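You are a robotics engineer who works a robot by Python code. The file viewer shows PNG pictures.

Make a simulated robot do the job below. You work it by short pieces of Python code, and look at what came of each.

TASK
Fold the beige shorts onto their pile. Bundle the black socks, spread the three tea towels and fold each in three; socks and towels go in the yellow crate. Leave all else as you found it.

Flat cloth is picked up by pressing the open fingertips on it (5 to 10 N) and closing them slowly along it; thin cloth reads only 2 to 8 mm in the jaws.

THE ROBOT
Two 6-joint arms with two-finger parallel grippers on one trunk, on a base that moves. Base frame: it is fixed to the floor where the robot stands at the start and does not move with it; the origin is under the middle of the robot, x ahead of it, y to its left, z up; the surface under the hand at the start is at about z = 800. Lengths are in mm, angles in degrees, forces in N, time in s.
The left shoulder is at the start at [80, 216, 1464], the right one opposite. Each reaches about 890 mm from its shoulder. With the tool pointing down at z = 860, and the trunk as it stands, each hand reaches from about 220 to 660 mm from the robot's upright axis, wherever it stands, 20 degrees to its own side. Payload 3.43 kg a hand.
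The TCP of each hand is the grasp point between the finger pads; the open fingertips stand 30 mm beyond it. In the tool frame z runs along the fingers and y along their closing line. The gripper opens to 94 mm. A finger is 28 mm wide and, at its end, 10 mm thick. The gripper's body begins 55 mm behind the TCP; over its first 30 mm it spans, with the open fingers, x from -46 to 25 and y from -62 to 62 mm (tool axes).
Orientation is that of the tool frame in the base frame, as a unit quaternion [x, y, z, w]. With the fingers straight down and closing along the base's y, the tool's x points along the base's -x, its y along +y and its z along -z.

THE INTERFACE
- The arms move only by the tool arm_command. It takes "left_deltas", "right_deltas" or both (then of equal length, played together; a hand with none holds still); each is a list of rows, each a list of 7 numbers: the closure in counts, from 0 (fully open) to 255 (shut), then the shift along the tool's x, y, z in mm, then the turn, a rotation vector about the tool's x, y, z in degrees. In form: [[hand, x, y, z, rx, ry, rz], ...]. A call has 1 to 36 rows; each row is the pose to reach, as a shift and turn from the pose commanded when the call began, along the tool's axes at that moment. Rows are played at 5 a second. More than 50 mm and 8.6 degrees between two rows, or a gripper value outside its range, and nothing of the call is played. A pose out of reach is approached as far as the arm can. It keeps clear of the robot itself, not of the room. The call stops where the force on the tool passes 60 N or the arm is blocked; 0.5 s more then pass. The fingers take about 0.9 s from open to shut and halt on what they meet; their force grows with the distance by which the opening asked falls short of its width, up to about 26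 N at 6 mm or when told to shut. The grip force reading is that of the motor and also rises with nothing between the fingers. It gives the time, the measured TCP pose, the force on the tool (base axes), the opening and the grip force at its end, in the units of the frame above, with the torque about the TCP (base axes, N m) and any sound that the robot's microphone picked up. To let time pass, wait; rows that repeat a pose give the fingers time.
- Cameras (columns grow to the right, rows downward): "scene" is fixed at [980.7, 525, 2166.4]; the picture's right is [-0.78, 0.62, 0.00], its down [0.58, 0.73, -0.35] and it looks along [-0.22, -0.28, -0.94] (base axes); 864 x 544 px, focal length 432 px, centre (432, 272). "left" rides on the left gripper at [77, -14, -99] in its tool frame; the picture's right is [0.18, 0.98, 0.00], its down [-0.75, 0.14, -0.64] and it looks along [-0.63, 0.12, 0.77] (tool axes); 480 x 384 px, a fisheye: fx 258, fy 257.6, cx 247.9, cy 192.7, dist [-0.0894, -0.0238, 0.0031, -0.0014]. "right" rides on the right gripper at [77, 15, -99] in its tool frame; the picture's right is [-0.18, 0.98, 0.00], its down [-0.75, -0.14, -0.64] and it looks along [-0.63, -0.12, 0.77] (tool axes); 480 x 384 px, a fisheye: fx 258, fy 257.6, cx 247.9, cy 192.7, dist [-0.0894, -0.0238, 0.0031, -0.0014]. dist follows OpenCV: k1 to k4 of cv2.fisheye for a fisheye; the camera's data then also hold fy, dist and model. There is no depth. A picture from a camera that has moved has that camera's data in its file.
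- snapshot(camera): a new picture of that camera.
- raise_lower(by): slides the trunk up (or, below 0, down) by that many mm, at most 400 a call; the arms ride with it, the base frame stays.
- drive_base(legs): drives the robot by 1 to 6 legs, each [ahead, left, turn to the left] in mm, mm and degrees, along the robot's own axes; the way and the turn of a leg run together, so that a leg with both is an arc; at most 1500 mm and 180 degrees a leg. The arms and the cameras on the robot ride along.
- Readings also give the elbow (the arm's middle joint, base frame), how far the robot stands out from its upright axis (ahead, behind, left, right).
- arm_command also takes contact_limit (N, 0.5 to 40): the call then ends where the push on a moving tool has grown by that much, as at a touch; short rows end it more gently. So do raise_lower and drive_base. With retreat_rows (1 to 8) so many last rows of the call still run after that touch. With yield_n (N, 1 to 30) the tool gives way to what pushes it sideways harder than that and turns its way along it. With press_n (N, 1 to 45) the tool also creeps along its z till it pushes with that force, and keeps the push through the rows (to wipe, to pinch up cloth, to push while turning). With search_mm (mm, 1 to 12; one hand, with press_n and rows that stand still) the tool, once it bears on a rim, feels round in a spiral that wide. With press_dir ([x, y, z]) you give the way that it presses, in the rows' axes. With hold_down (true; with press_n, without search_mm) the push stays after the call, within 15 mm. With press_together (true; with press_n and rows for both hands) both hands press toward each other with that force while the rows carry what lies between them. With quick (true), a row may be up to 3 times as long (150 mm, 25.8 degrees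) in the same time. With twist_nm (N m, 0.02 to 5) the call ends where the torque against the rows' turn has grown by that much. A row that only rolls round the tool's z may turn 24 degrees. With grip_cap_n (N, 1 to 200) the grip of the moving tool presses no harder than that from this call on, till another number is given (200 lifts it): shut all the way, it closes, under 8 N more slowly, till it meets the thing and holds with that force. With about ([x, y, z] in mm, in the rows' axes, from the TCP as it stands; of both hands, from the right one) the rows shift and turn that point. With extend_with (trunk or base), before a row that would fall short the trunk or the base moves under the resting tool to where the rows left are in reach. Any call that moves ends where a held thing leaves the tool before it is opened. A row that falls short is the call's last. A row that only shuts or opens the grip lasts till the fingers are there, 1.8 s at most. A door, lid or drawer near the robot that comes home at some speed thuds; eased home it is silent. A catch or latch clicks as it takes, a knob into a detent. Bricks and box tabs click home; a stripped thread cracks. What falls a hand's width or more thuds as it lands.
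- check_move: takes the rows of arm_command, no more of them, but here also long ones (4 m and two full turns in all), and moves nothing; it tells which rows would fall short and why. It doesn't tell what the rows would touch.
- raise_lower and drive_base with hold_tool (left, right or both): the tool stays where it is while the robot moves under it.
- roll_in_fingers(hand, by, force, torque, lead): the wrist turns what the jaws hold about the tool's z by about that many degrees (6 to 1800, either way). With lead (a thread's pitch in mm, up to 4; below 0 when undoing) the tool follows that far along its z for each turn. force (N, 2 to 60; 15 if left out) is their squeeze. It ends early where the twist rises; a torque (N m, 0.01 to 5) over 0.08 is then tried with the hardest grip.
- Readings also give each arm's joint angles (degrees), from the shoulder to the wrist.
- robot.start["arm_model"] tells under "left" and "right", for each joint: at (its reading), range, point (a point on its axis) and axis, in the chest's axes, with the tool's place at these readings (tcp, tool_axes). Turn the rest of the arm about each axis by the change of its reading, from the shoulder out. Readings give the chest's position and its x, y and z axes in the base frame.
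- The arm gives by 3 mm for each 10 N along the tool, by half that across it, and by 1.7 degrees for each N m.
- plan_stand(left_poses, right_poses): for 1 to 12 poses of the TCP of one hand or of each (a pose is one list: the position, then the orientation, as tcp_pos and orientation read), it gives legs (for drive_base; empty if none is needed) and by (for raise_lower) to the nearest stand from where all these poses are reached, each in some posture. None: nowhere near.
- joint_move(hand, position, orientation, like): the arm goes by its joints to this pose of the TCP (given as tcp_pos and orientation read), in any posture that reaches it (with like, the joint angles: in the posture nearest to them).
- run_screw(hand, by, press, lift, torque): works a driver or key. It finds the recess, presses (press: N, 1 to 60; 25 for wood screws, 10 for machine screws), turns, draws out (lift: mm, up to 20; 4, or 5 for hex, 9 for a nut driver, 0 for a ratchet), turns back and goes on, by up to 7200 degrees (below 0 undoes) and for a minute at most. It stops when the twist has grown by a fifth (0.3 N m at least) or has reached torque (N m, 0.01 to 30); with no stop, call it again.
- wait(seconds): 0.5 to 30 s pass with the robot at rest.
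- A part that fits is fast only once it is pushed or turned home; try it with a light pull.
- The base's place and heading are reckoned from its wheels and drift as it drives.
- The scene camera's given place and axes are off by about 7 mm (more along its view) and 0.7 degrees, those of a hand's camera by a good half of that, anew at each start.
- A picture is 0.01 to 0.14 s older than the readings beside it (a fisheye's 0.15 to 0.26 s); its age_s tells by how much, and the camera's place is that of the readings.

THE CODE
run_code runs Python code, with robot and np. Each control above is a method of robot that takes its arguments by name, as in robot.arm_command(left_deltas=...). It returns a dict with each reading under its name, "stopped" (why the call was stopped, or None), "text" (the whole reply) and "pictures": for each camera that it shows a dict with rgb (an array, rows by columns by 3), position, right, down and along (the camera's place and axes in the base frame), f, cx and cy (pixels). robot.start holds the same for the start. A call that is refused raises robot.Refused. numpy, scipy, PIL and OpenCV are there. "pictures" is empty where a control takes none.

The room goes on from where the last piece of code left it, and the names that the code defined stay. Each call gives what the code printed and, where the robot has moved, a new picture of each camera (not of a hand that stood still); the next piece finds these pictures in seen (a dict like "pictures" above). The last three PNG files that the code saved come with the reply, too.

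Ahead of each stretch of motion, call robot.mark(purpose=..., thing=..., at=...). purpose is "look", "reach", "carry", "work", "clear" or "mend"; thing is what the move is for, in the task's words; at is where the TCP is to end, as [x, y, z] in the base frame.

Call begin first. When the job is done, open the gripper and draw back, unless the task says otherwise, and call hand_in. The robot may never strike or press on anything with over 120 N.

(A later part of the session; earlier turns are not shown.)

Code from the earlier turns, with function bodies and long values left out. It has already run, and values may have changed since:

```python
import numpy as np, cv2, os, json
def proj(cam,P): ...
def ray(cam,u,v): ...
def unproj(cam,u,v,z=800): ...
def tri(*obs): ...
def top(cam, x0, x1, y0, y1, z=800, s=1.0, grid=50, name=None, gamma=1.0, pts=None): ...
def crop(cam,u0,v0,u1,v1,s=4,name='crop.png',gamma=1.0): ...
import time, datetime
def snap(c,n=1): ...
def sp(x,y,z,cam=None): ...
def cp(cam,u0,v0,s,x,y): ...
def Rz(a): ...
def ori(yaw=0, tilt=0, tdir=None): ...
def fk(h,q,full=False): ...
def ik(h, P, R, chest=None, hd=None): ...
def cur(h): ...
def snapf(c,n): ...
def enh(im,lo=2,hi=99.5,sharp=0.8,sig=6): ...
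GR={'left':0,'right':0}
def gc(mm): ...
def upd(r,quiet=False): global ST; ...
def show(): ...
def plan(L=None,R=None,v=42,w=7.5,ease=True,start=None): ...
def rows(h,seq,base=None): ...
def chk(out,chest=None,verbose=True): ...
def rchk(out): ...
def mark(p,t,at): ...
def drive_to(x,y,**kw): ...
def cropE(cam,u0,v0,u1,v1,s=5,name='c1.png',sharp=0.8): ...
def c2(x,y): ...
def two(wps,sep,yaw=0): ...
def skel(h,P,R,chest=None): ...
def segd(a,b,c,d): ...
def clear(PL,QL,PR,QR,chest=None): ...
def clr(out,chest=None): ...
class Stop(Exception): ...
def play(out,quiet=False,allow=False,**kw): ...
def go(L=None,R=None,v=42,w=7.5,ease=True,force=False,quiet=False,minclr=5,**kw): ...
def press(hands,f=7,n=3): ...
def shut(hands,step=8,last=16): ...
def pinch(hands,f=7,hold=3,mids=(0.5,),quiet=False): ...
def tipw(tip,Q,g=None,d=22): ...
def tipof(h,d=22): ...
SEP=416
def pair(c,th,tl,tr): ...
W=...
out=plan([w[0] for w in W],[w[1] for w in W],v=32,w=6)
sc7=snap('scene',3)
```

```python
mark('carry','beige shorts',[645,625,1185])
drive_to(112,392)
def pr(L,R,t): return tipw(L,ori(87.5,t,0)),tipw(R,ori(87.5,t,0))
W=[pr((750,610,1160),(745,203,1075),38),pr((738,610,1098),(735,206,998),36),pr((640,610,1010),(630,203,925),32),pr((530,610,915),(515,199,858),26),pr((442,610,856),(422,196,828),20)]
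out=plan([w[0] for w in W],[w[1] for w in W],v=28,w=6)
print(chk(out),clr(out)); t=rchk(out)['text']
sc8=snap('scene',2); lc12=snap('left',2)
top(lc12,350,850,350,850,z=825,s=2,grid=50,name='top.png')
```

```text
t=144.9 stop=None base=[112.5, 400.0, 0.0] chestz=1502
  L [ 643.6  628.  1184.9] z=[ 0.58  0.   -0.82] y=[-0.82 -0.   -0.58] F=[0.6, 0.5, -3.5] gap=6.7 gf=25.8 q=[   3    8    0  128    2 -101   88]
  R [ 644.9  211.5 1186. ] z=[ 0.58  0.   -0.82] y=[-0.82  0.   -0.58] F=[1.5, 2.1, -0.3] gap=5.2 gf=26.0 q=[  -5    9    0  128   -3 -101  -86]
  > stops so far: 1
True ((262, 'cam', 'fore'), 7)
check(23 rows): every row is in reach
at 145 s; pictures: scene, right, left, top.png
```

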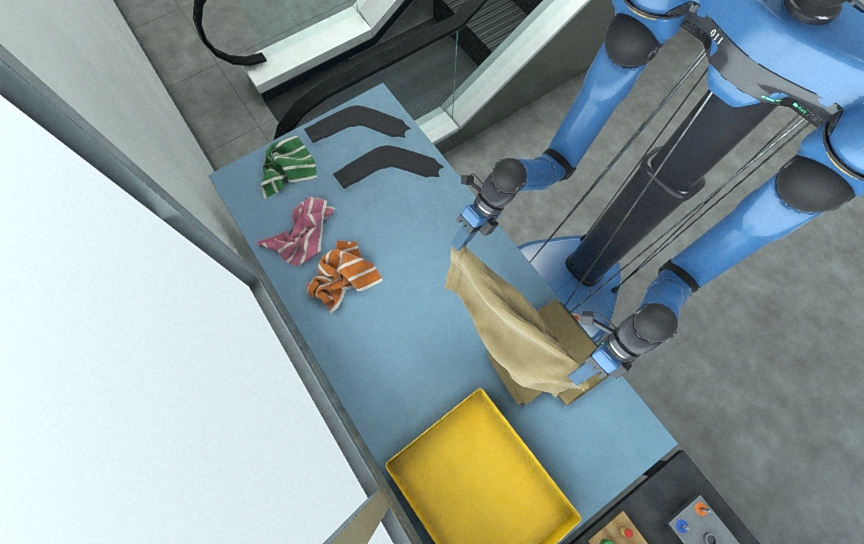

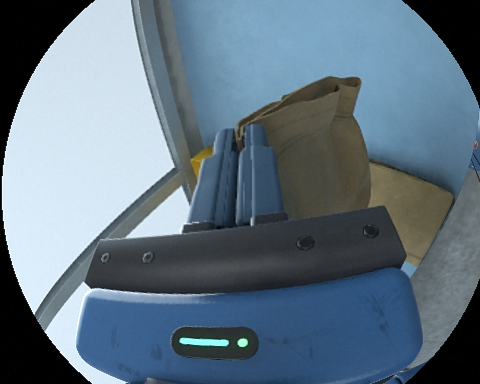

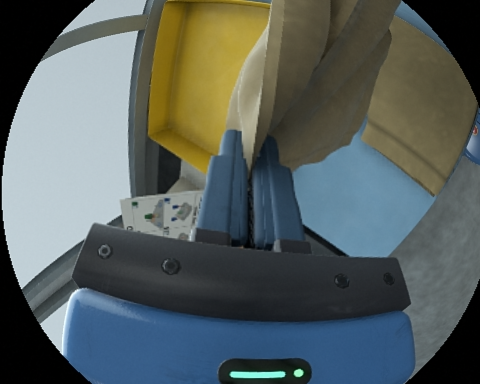

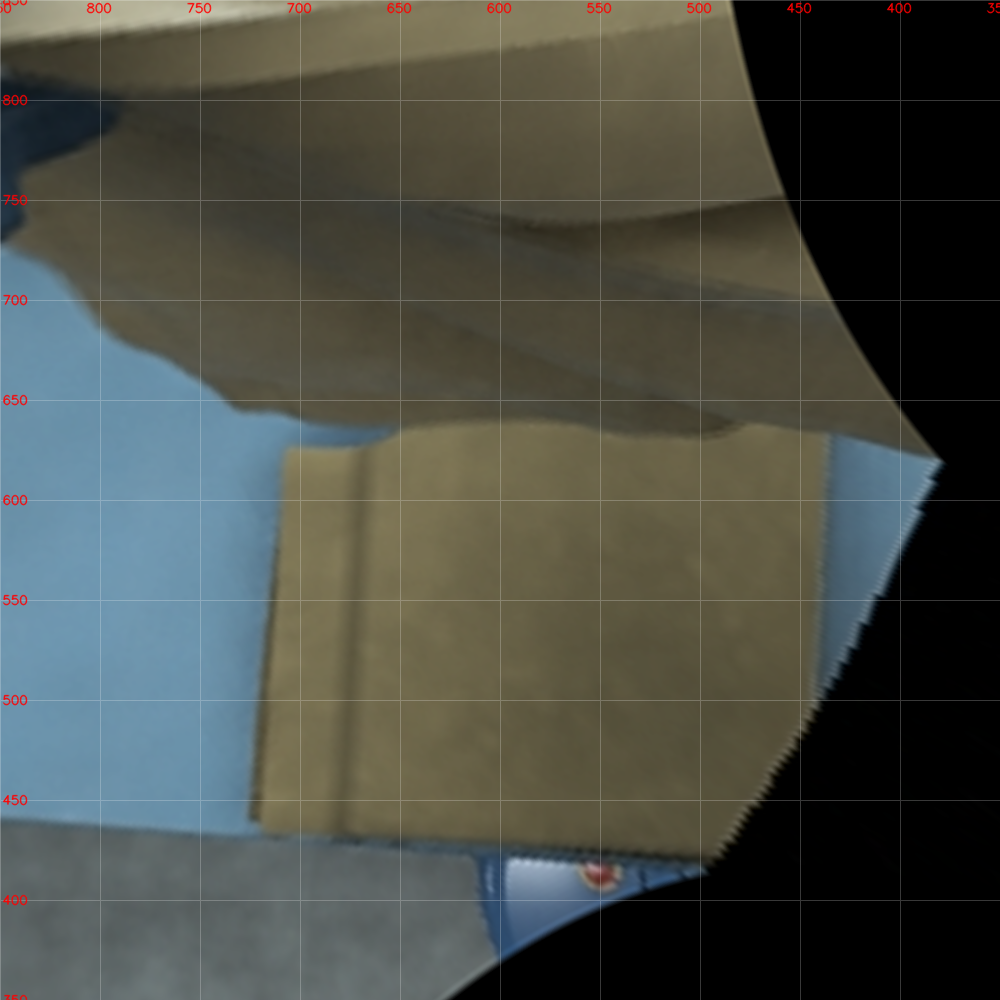

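```python
W=[pr((745,612,1160),(742,205,1075),38),pr((738,612,1098),(735,208,998),36),pr((640,612,1010),(630,205,925),32),pr((535,612,920),(520,201,860),27),pr((455,612,858),(436,198,828),24)]
mark('carry','beige shorts',[446,612,878])
r=go([w[0] for w in W],[w[1] for w in W],v=28,w=6)
top(snap('scene',3),330,850,100,800,z=825,s=1.6,grid=50,name='top2.png',gamma=0.9)
```

```text
t=151.0 stop=None base=[111.9, 399.5, 0.3] chestz=1502
  L [445.4 613.7 877.8] z=[ 0.41 -0.01 -0.91] y=[-0.91  0.05 -0.41] F=[1.9, 1.2, -1.1] gap=6.7 gf=25.7 q=[  0 -27   0 106   0 -54  87]
  R [425.7 200.7 849.4] z=[ 0.41 -0.   -0.91] y=[-0.91  0.04 -0.41] F=[1.0, 1.2, 0.8] gap=5.2 gf=26.1 q=[ -6 -28   0 101  -4 -49 -79]
  > left joints allow a turn about the tool's z of: [260.0, -80.0] | right joints allow a turn about the tool's z of: [250.0, -90.0] | stops so far: 1
at 151 s; pictures: scene, right, left, top2.png
```

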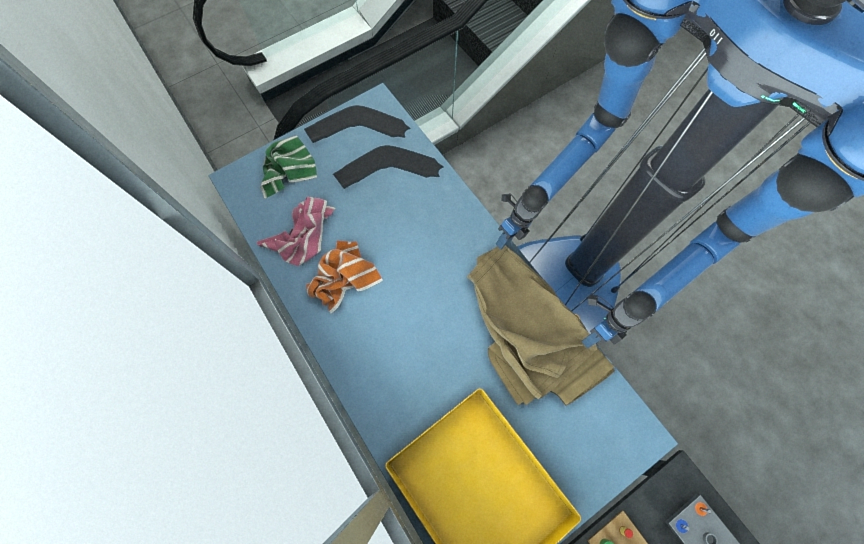

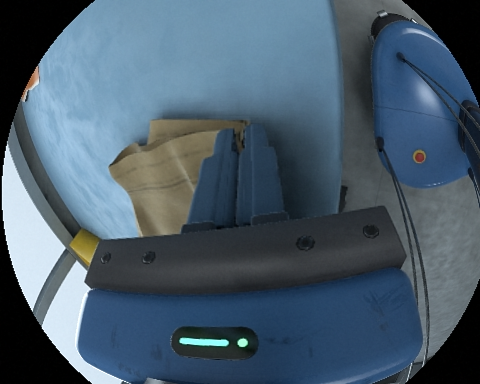

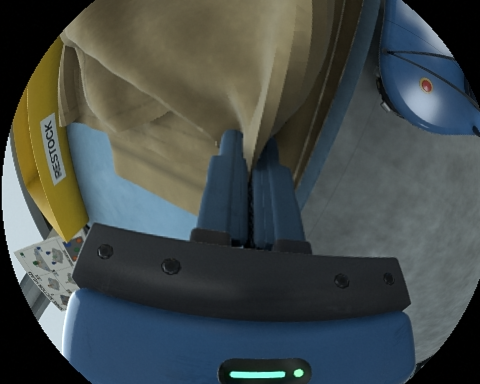

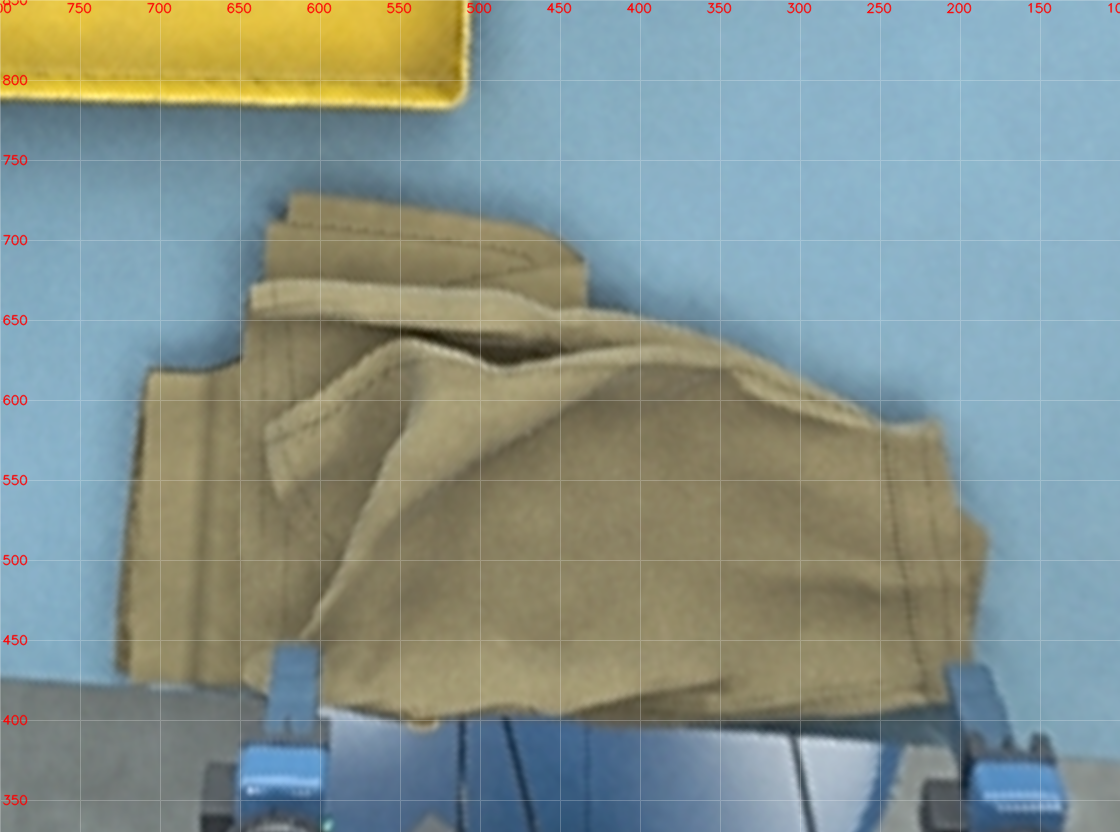

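```python
lc13=snap('left',4); rc13=snap('right',4)
cropE(lc13,40,0,400,240,3,'c1.png',0.8); cropE(rc13,90,100,290,250,6,'c2.png',0.8)
top(rc13,390,620,150,330,z=812,s=4,grid=20,name='top.png',gamma=0.8)
```

```text
at 155 s; pictures: c1.png, c2.png, top.png
```

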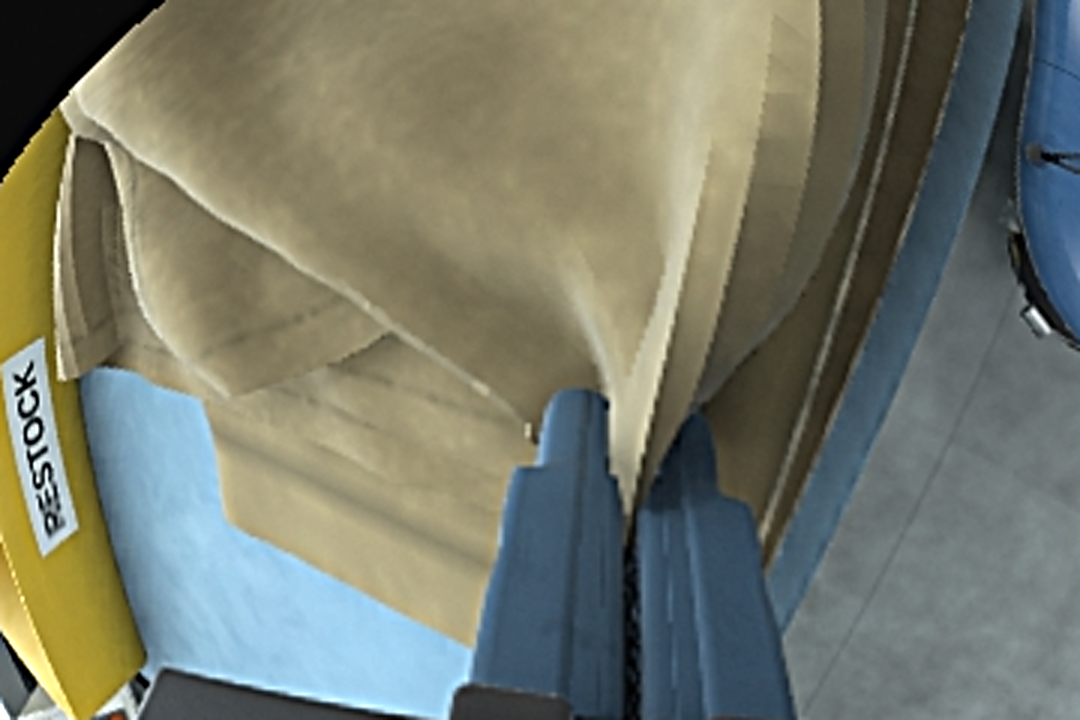

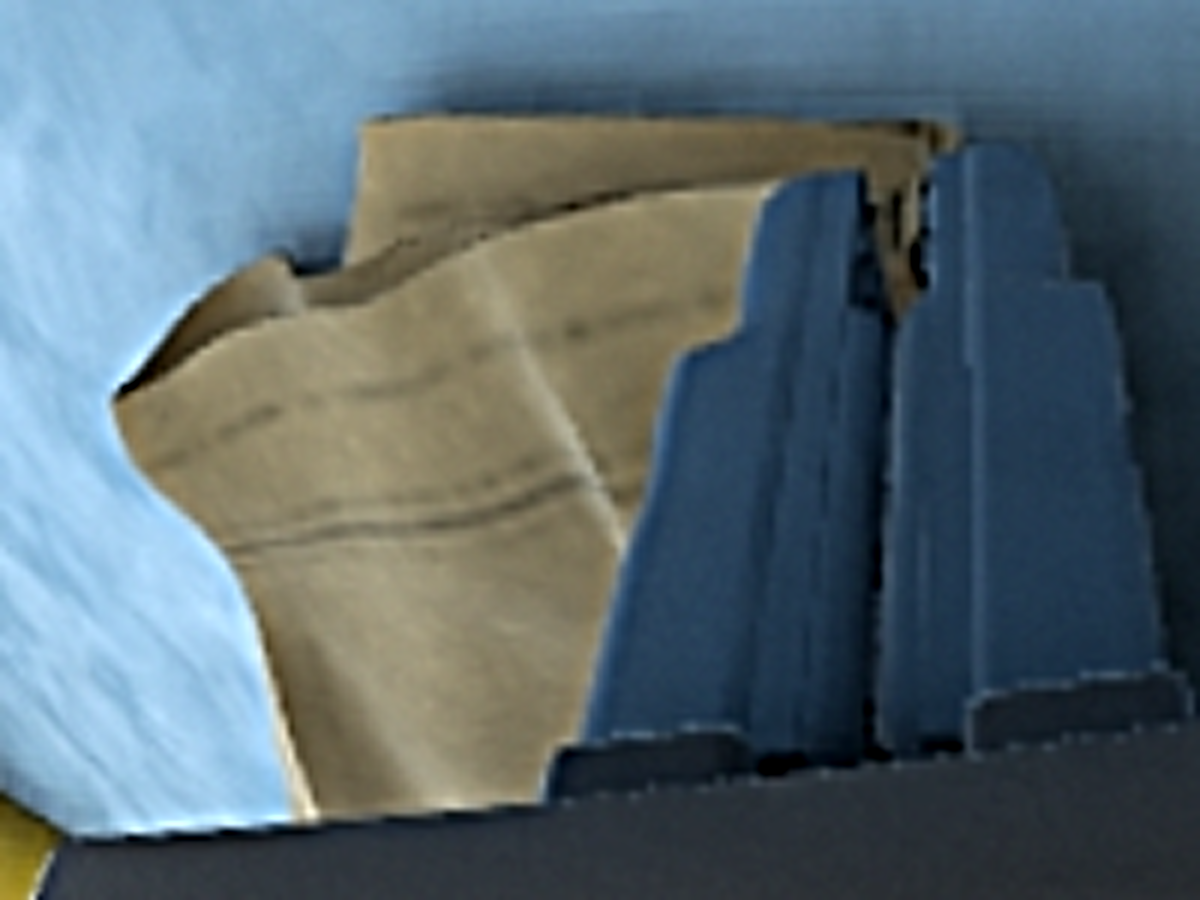

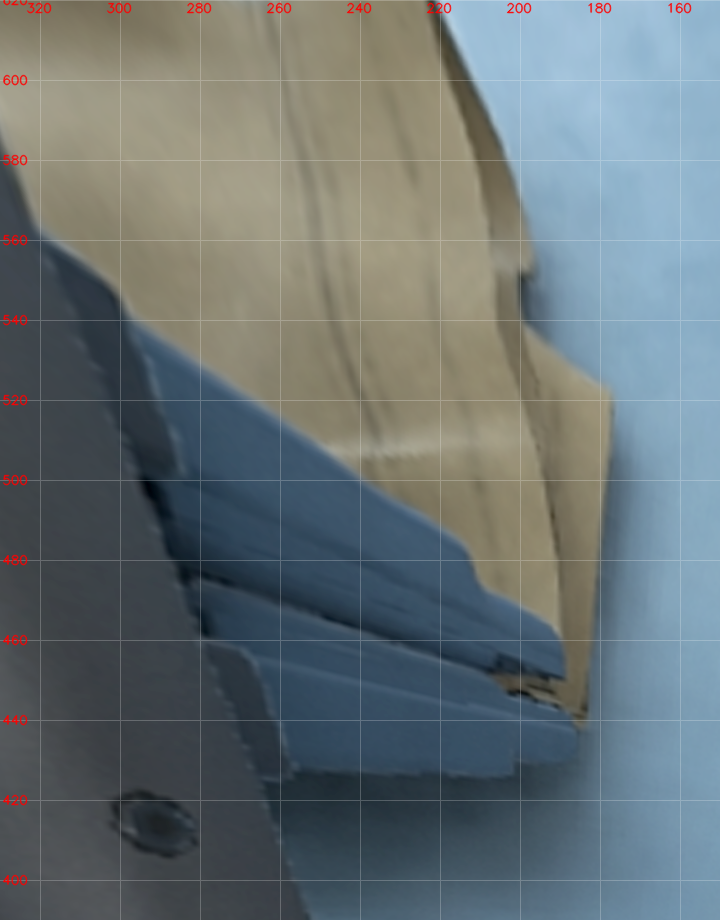

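```python
mark('clear','beige shorts',[448,612,870])
Q=cur('left')[1]
go(L=[tipw((456,613,850),Q,45)],v=10,ease=False,quiet=True)
mark('reach','beige shorts',[585,630,960])
go(L=[tipw((450,616,905),ori(87,20,0),50),([520,630,960],ori(100,8,0),55),([585,640,955],ori(-60+180,0,0),55)],v=35)
lc14=snap('left',4); sc9=snap('scene',4)
top(lc14,400,760,380,740,z=840,s=3,grid=20,name='top.png',gamma=0.8)
top(sc9,330,850,100,800,z=835,s=1.6,grid=50,name='top2.png',gamma=0.9)
```

```text
t=158.6 stop=None base=[112.0, 399.5, 0.3] chestz=1502
  L [585.3 640.6 952.3] z=[-0.01  0.   -1.  ] y=[-0.87 -0.5   0.01] F=[-1.1, -0.5, 1.0] gap=54.7 gf=0.1 q=[  4   7   0  92   0 -99 116]
  R [425.7 200.7 849.4] z=[ 0.41 -0.   -0.91] y=[-0.91  0.04 -0.41] F=[0.4, 0.5, 0.7] gap=5.2 gf=26.2 q=[ -6 -28   0 101  -4 -49 -79]
  > left joints allow a turn about the tool's z of: [280.0, -50.0] | stops so far: 1
at 159 s; pictures: scene, left, top.png, top2.png
```

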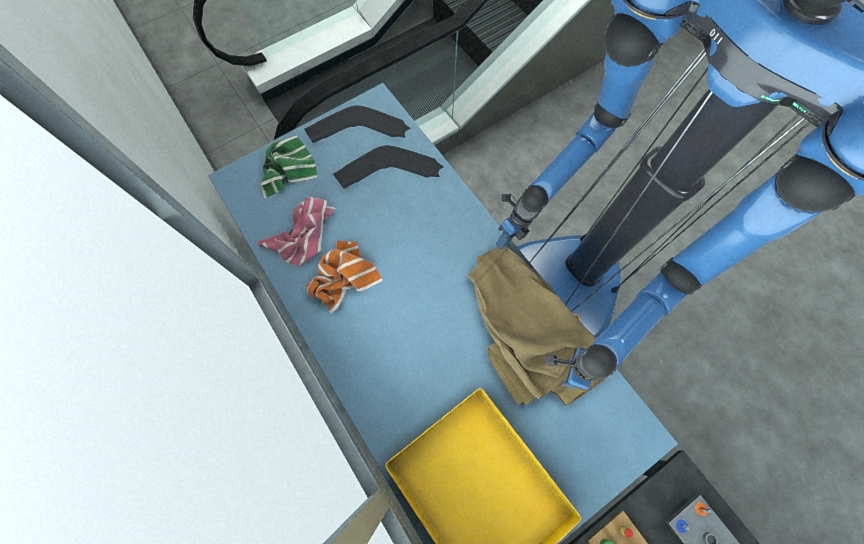

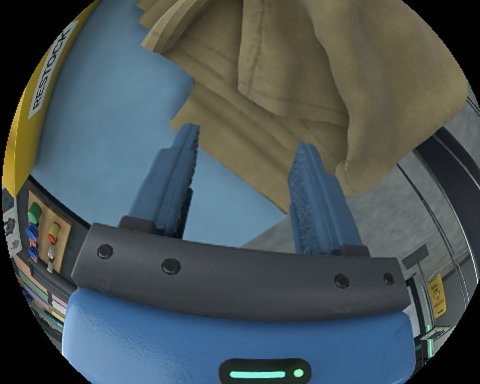

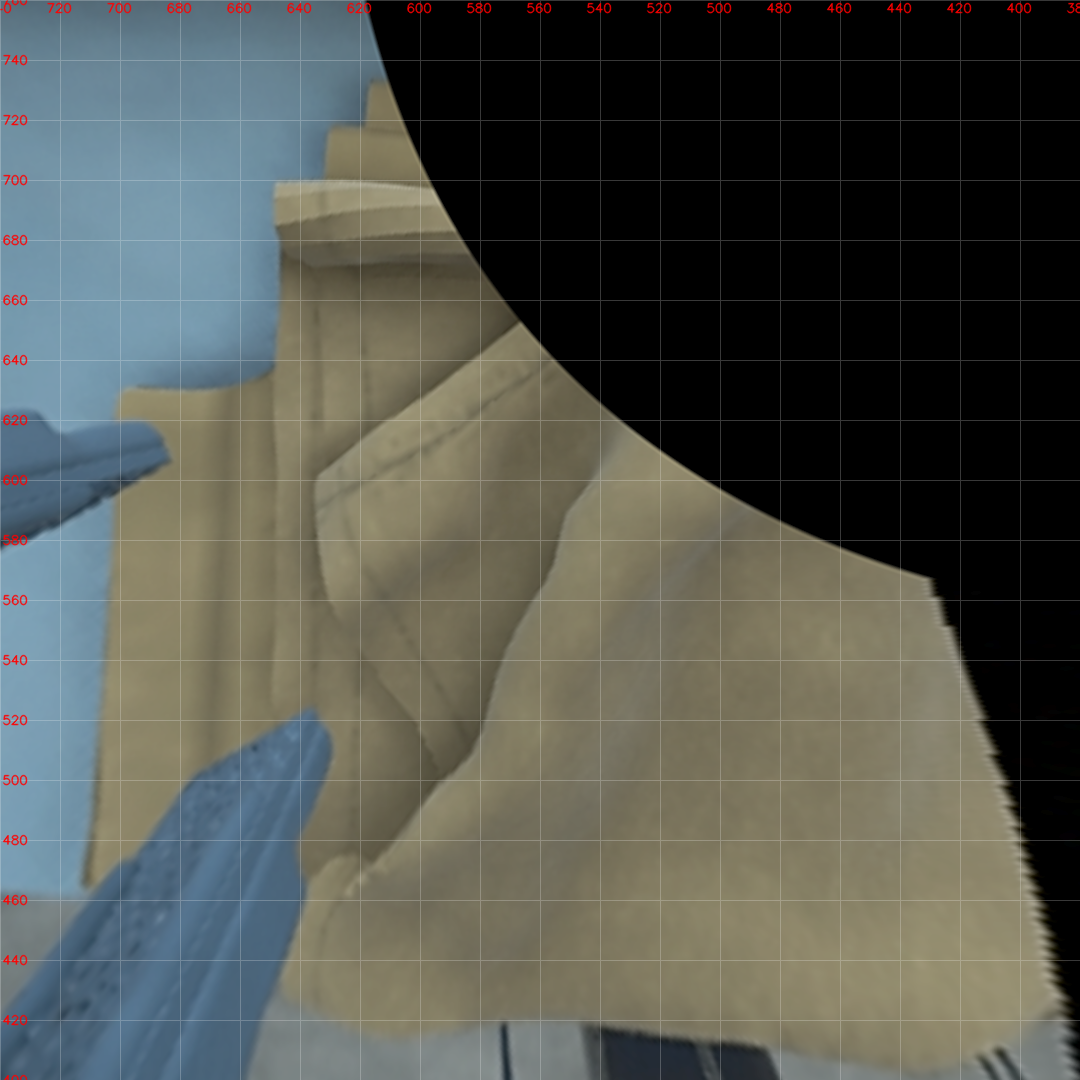

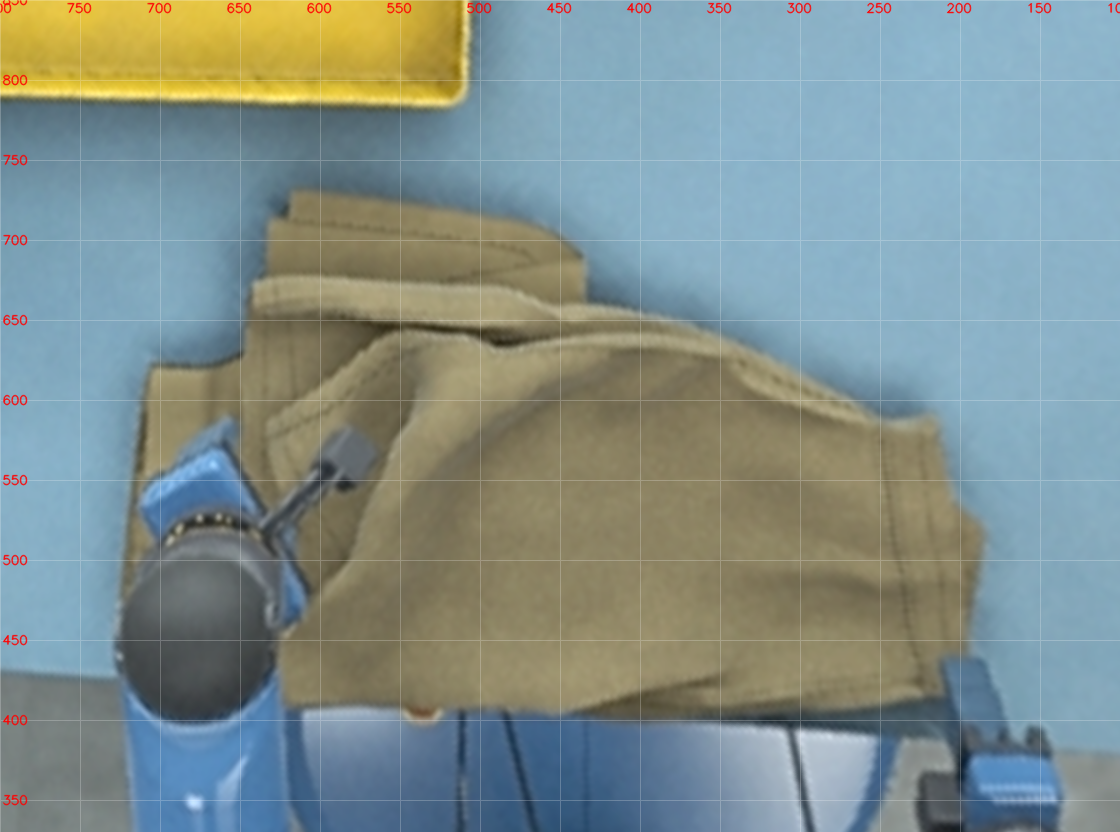

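```python
mark('reach','beige shorts',[598,594,864])
go(L=[([597,598,905],ori(126),44),([598,594,868],ori(127),44)],v=[35,18])
cropE(snap('left',2),60,20,420,260,3,'c1.png',0.6)
```

```text
t=160.1 stop=None base=[111.9, 399.5, 0.3] chestz=1502
  L [598.4 593.6 868. ] z=[ 0.01 -0.   -1.  ] y=[-0.8 -0.6 -0. ] F=[-0.9, 1.2, -0.1] gap=43.7 gf=0.0 q=[ -3  10   0  73   0 -82 130]
  R [425.7 200.7 849.4] z=[ 0.41 -0.   -0.91] y=[-0.91  0.04 -0.41] F=[0.3, 0.1, 1.0] gap=5.2 gf=26.2 q=[ -6 -28   0 101  -4 -49 -79]
  > left joints allow a turn about the tool's z of: [300.0, -40.0] | stops so far: 1
at 160 s; pictures: scene, left, c1.png
```

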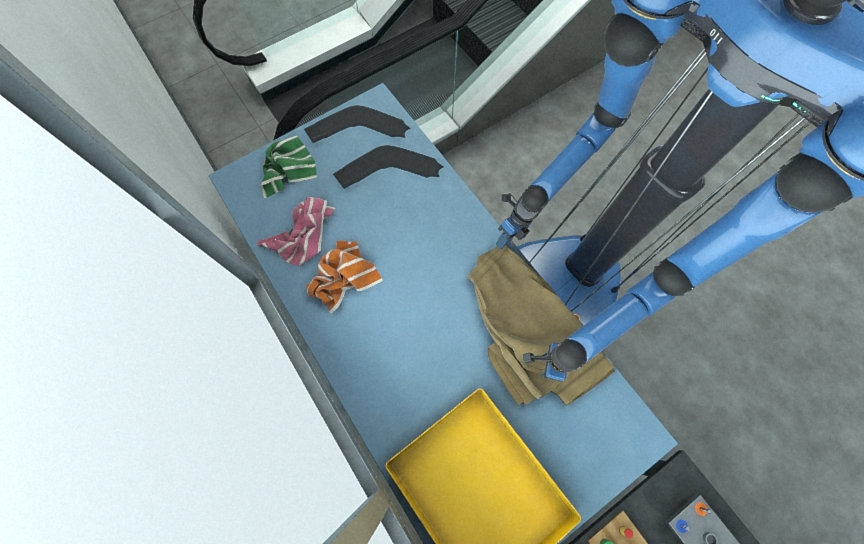

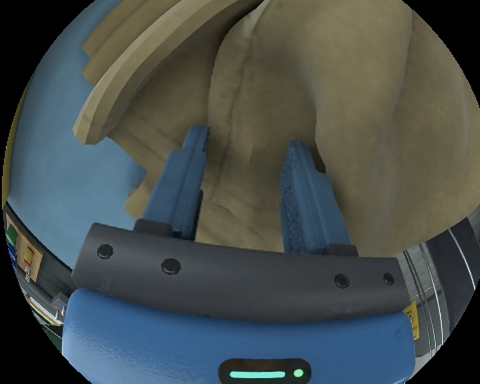

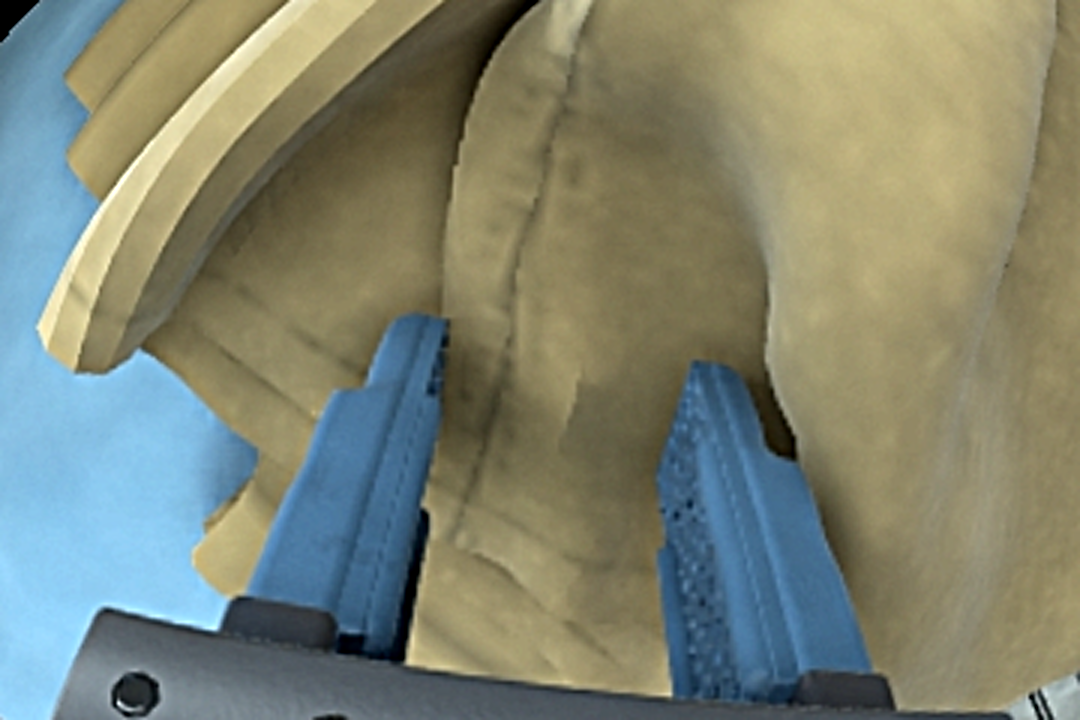

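```python
go(L=[([595,592,862],None,None)],v=5,ease=False,quiet=True)
pinch(['left'],4.5,hold=4)
cropE(snap('left',2),60,20,420,260,3,'c1.png',0.6)
```

```text
t=164.4 stop=None base=[111.9, 399.5, 0.3] chestz=1502
  L [595.1 591.  867. ] z=[ 0.  0. -1.] y=[-0.8 -0.6 -0. ] F=[-0.9, -1.2, 3.1] gap=4.8 gf=25.7 q=[ -3   9   0  73   0 -82 130]
  R [425.3 200.5 849.5] z=[ 0.41 -0.   -0.91] y=[-0.91  0.04 -0.41] F=[0.3, 0.1, 1.0] gap=5.2 gf=25.8 q=[ -6 -28   0 101  -4 -49 -79]
  > left joints allow a turn about the tool's z of: [300.0, -40.0] | stops so far: 1
at 164 s; pictures: scene, left, c1.png
```

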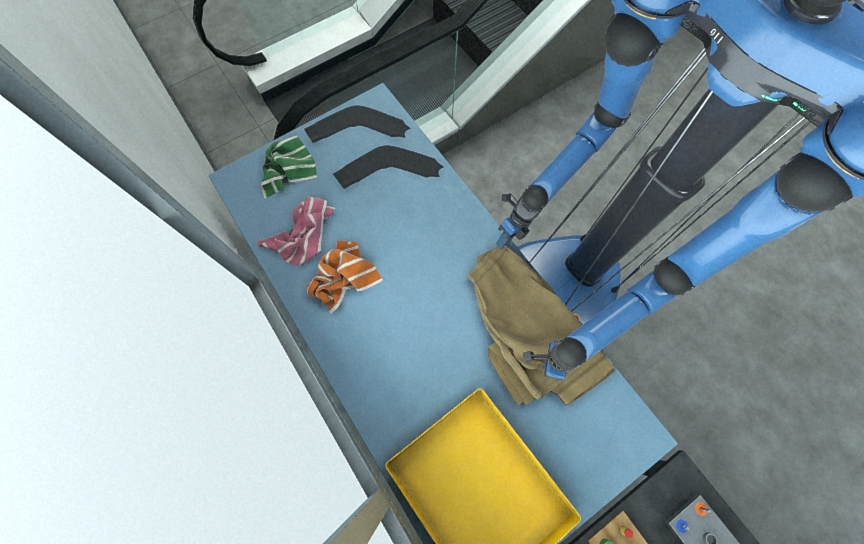

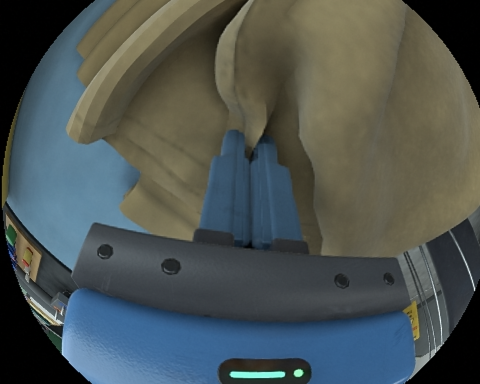

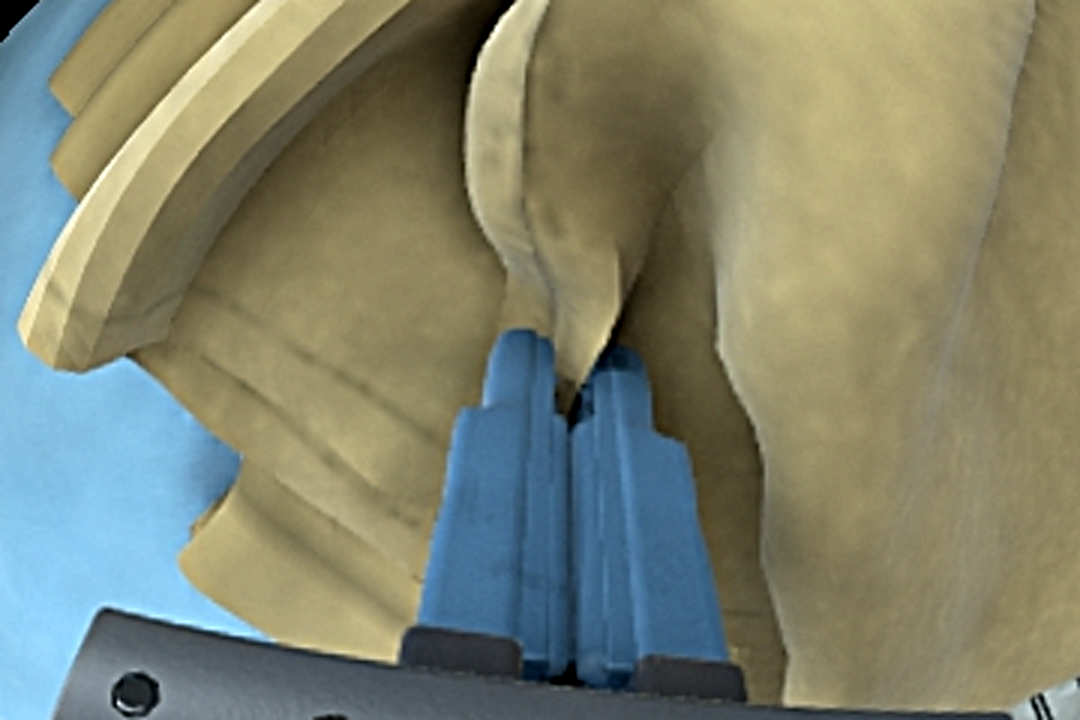

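```python
mark('work','beige shorts',[685,610,885])
go(L=[([615,600,890],ori(117),None),([680,612,888],ori(92,10,180),None)],v=15,w=5)
cropE(snap('left',2),60,0,480,260,3,'c1.png',0.6)
top(snap('scene',3),330,850,100,800,z=835,s=1.6,grid=50,name='top2.png',gamma=0.9)
```

```text
t=166.7 stop=None base=[111.9, 399.5, 0.3] chestz=1502
  L [679.7 613.1 885.4] z=[-0.18 -0.   -0.98] y=[-0.98 -0.04  0.18] F=[-1.8, -0.3, -0.9] gap=4.5 gf=26.4 q=[  0  35   0  36   0 -81  92]
  R [425.8 200.7 849.4] z=[ 0.41  0.   -0.91] y=[-0.91  0.04 -0.41] F=[0.3, 0.1, 1.0] gap=5.2 gf=26.2 q=[ -6 -28   0 101  -4 -49 -79]
  > left joints allow a turn about the tool's z of: [260.0, -80.0] | stops so far: 1
at 167 s; pictures: scene, left, c1.png, top2.png
```

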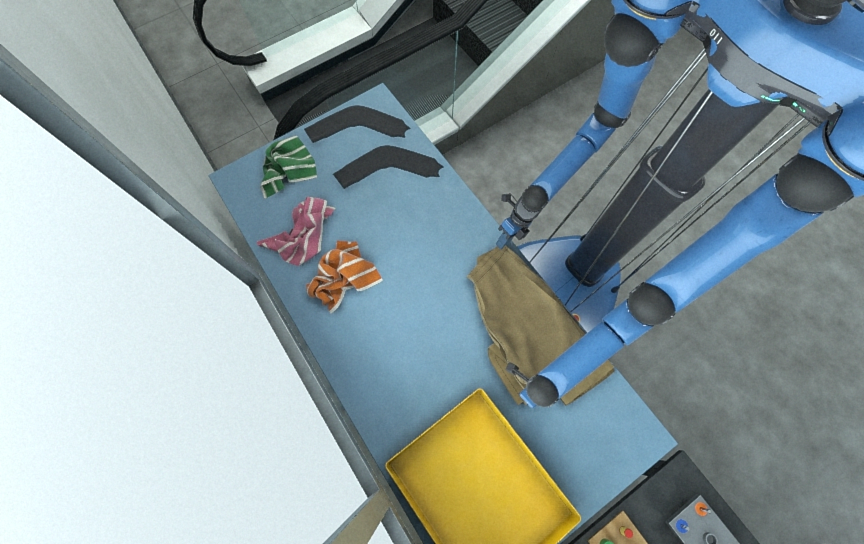

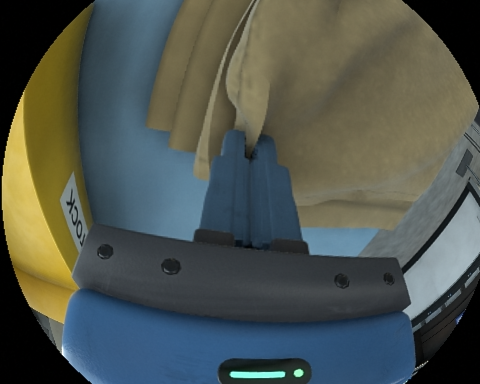

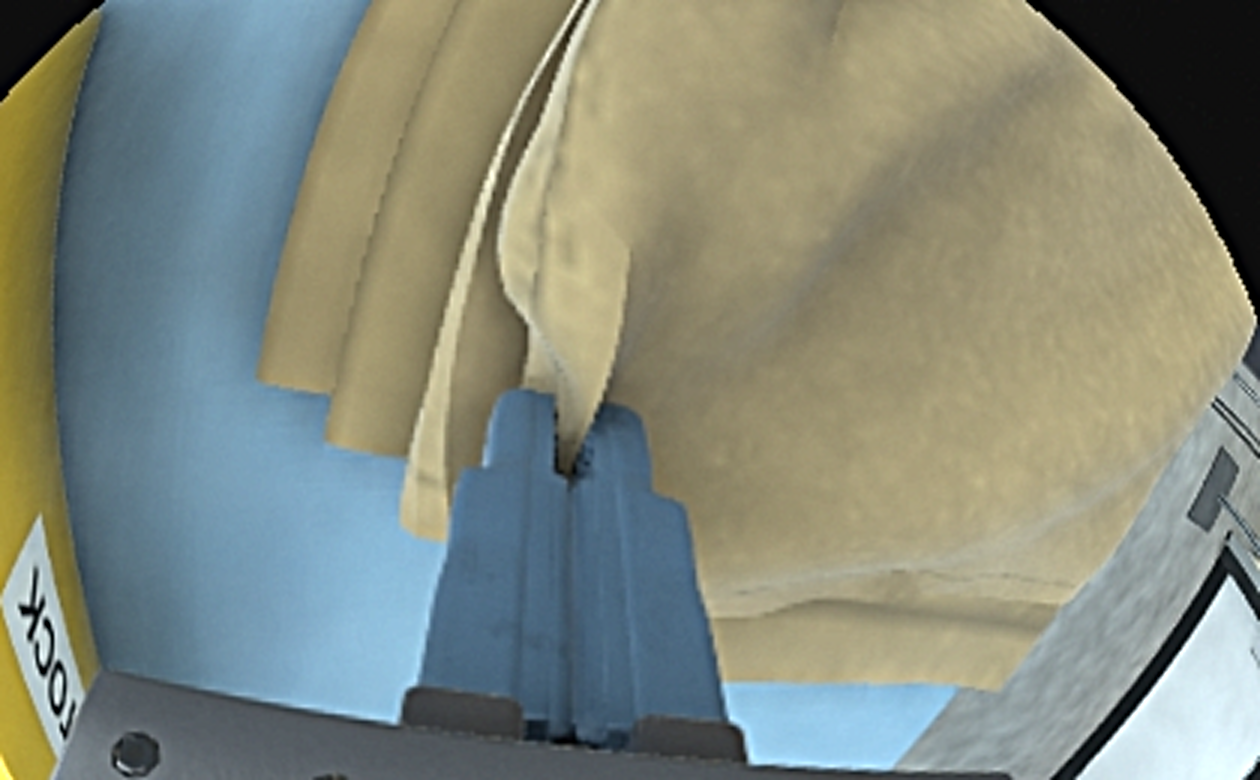

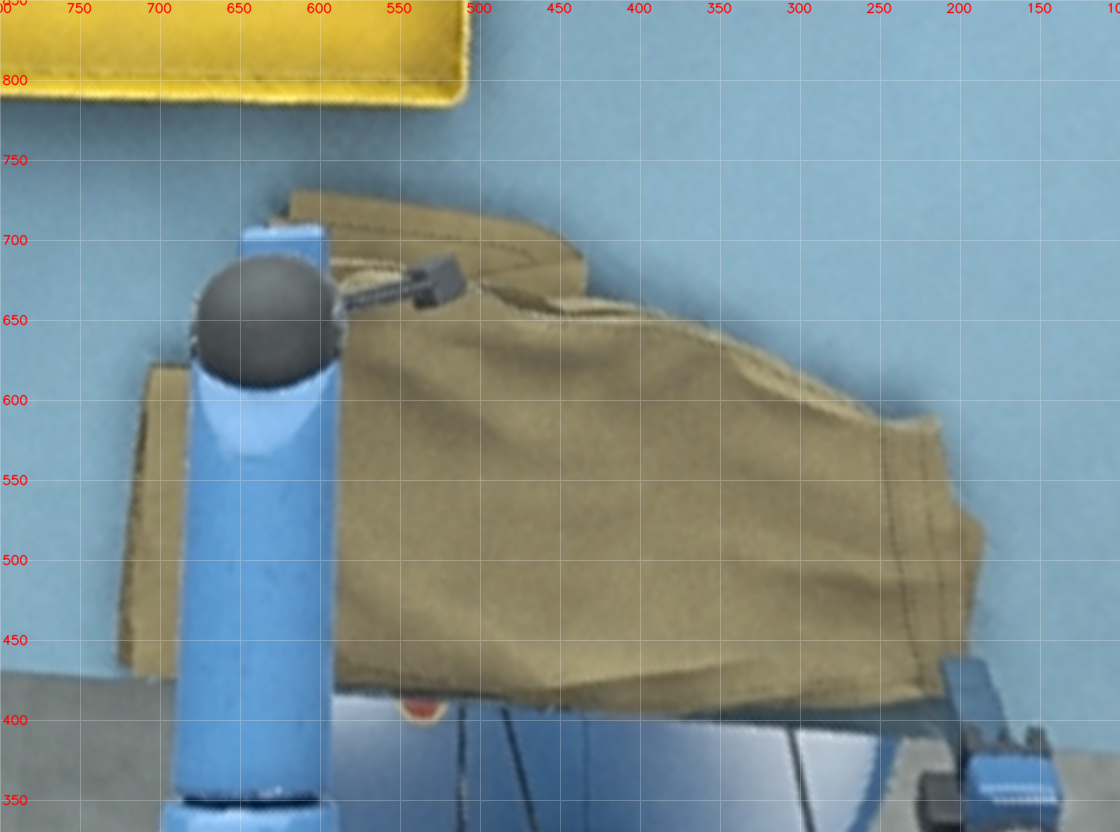

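```python
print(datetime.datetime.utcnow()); show()
mark('clear','beige shorts',[688,613,872])
go(L=[([688,613,873],ori(92,12,180),None)],v=8,ease=False,quiet=True)
go(L=[(None,None,34)],ease=False,quiet=True)
mark('reach','beige shorts',[600,330,960])
go(L=[([690,613,915],ori(90,8,180),40),([660,500,975],ori(45,0,0),55),([610,370,970],ori(0,0,0),60)],v=42)
lc15=snap('left',3); sc10=snap('scene',4)
top(sc10,330,850,100,800,z=835,s=1.6,grid=50,name='top2.png',gamma=0.9)
cropE(lc15,0,0,480,260,3,'c1.png',0.6)
```

```text
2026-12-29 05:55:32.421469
t=166.7 stop=None base=[111.9, 399.5, 0.3] chestz=1502
  L [679.7 613.1 885.4] z=[-0.18 -0.   -0.98] y=[-0.98 -0.04  0.18] F=[-1.8, -0.3, -0.9] gap=4.5 gf=26.4 q=[  0  35   0  36   0 -81  92]
  R [425.8 200.7 849.4] z=[ 0.41  0.   -0.91] y=[-0.91  0.04 -0.41] F=[0.3, 0.1, 1.0] gap=5.2 gf=26.2 q=[ -6 -28   0 101  -4 -49 -79]
  > left joints allow a turn about the tool's z of: [260.0, -80.0] | stops so far: 1
  ik left 0 [684. 613. 879.] {'q1': -1, 'q2': 41, 'q4': 23, 'roll': 0, 'pitch': -75, 'spin': 92, 'D': 681, 'ok': False}
  ik left 1 [688. 613. 873.] {'q1': -1, 'q2': 46, 'q4': 12, 'roll': 0, 'pitch': -70, 'spin': 92, 'D': 691, 'ok': False}
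Traceback (most recent call last):
  File "code64", line 4, in <module>
    go(L=[([688,613,873],ori(92,12,180),None)],v=8,ease=False,quiet=True)
    ~~^^^^^^^^^^^^^^^^^^^^^^^^^^^^^^^^^^^^^^^^^^^^^^^^^^^^^^^^^^^^^^^^^^^
  File "code45", line 12, in go
    if not chk(out): raise Stop('ik')
                     ^^^^^^^^^^^^^^^^
Stop: ik
at 167 s; pictures: none, as the robot has not moved
```

```python
mark('clear','beige shorts',[684,613,873])
QR=cur('right')[1]
go(L=[([684,613,873],ori(92,3,180),None)],R=[tipw((440,199,818),QR)],v=8,ease=False,quiet=True)
go(L=[(None,None,34)],R=[(None,None,36)],ease=False,quiet=True)
mark('reach','beige shorts',[530,300,1000])
go(L=[([684,613,920],ori(88,3,180),40),([610,480,995],ori(42,0,0),55),([525,290,1000],ori(0,0,0),62)],
   R=[([405,185,895],ori(85,22,0),40),([420,80,980],ori(50,12,0),50),([450,-20,1010],ori(20,10,0),60)],v=42)
lc15=snap('left',3); sc10=snap('scene',4)
top(sc10,330,850,100,800,z=835,s=1.6,grid=50,name='top2.png',gamma=0.9)
top(lc15,380,700,130,500,z=815,s=3,grid=20,name='top.png',gamma=0.8)
```

```text
Traceback (most recent call last):
  File "code65", line 7, in <module>
    go(L=[([684,613,920],ori(88,3,180),40),([610,480,995],ori(42,0,0),55),([525,290,1000],ori(0,0,0),62)],
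    ~~^^^^^^^^^^^^^^^^^^^^^^^^^^^^^^^^^^^^^^^^^^^^^^^^^^^^^^^^^^^^^^^^^^^^^^^^^^^^^^^^^^^^^^^^^^^^^^^^^^^^
  File "code45", line 17, in go
    if 'every row is in reach' not in t or 'short' in t: raise Stop(t)
                                                         ^^^^^^^^^^^^^
Stop: right hand would fall short: row 6, 7, 8, 9, 10, 11, 12, 13, 14, 15 (row 6: the arm would meet the robot's body; short by 6.0 mm and 1.0 degrees; another posture of the arm reaches the last pose; with extend_with the robot looks for a place from which the rows are in reach)
at 174 s; pictures: scene, right, left
```

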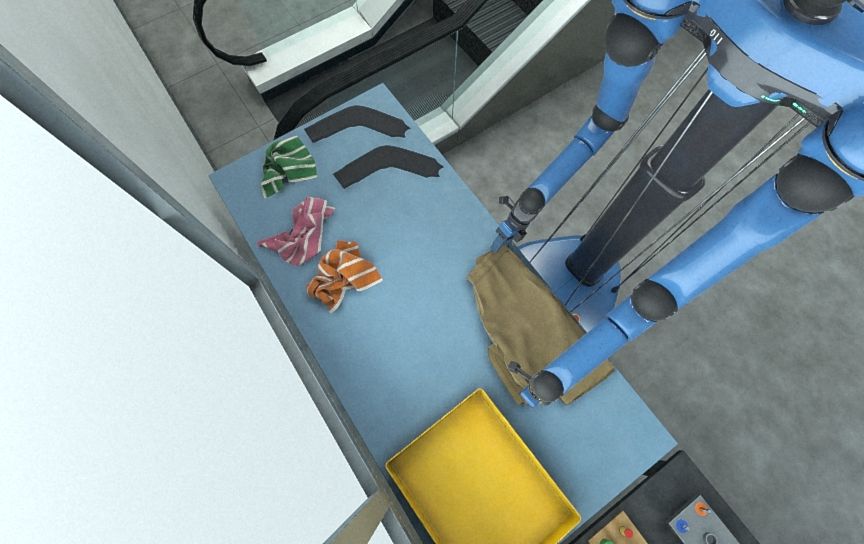

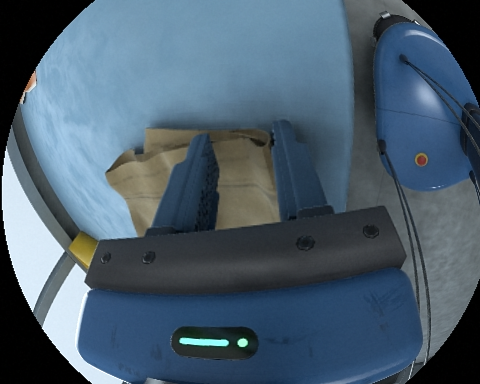

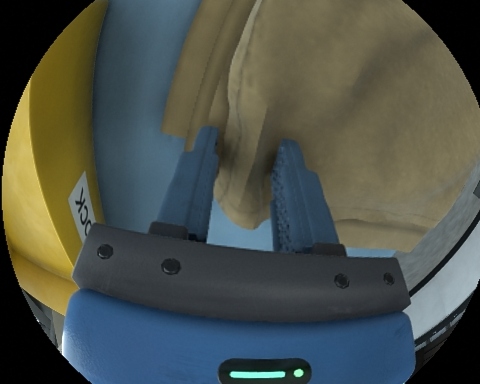

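```python
mark('reach','beige shorts',[525,290,1000])
go(L=[([684,613,920],ori(88,3,180),40),([610,480,995],ori(42,0,0),55),([525,290,1000],ori(0,0,0),62)],
   R=[([425,195,895],ori(85,18,0),40),([510,120,980],ori(50,8,0),50),([590,20,1010],ori(20,8,0),60)],v=42)
lc15=snap('left',3); sc10=snap('scene',4)
top(sc10,330,850,100,800,z=835,s=1.6,grid=50,name='top2.png',gamma=0.9)
top(lc15,380,700,130,500,z=815,s=3,grid=20,name='top.png',gamma=0.8)
```

```text
t=178.2 stop=None base=[111.9, 399.5, 0.3] chestz=1502
  L [523.4 289.9 999.1] z=[ 0. -0. -1.] y=[ 0.  1. -0.] F=[-1.1, 0.3, -0.9] gap=62.5 gf=0.0 q=[ -44   18    0   85    0 -103   44]
  R [ 588.3   18.2 1007.6] z=[ 0.13 -0.   -0.99] y=[-0.34  0.94 -0.05] F=[0.8, 0.8, 0.4] gap=59.5 gf=0.0 q=[  24    9    0   99    3 -100  -43]
  > left joints allow a turn about the tool's z of: [210.0, -120.0] | right joints allow a turn about the tool's z of: [210.0, -120.0] | stops so far: 1
at 178 s; pictures: scene, right, left, top2.png, top.png
```

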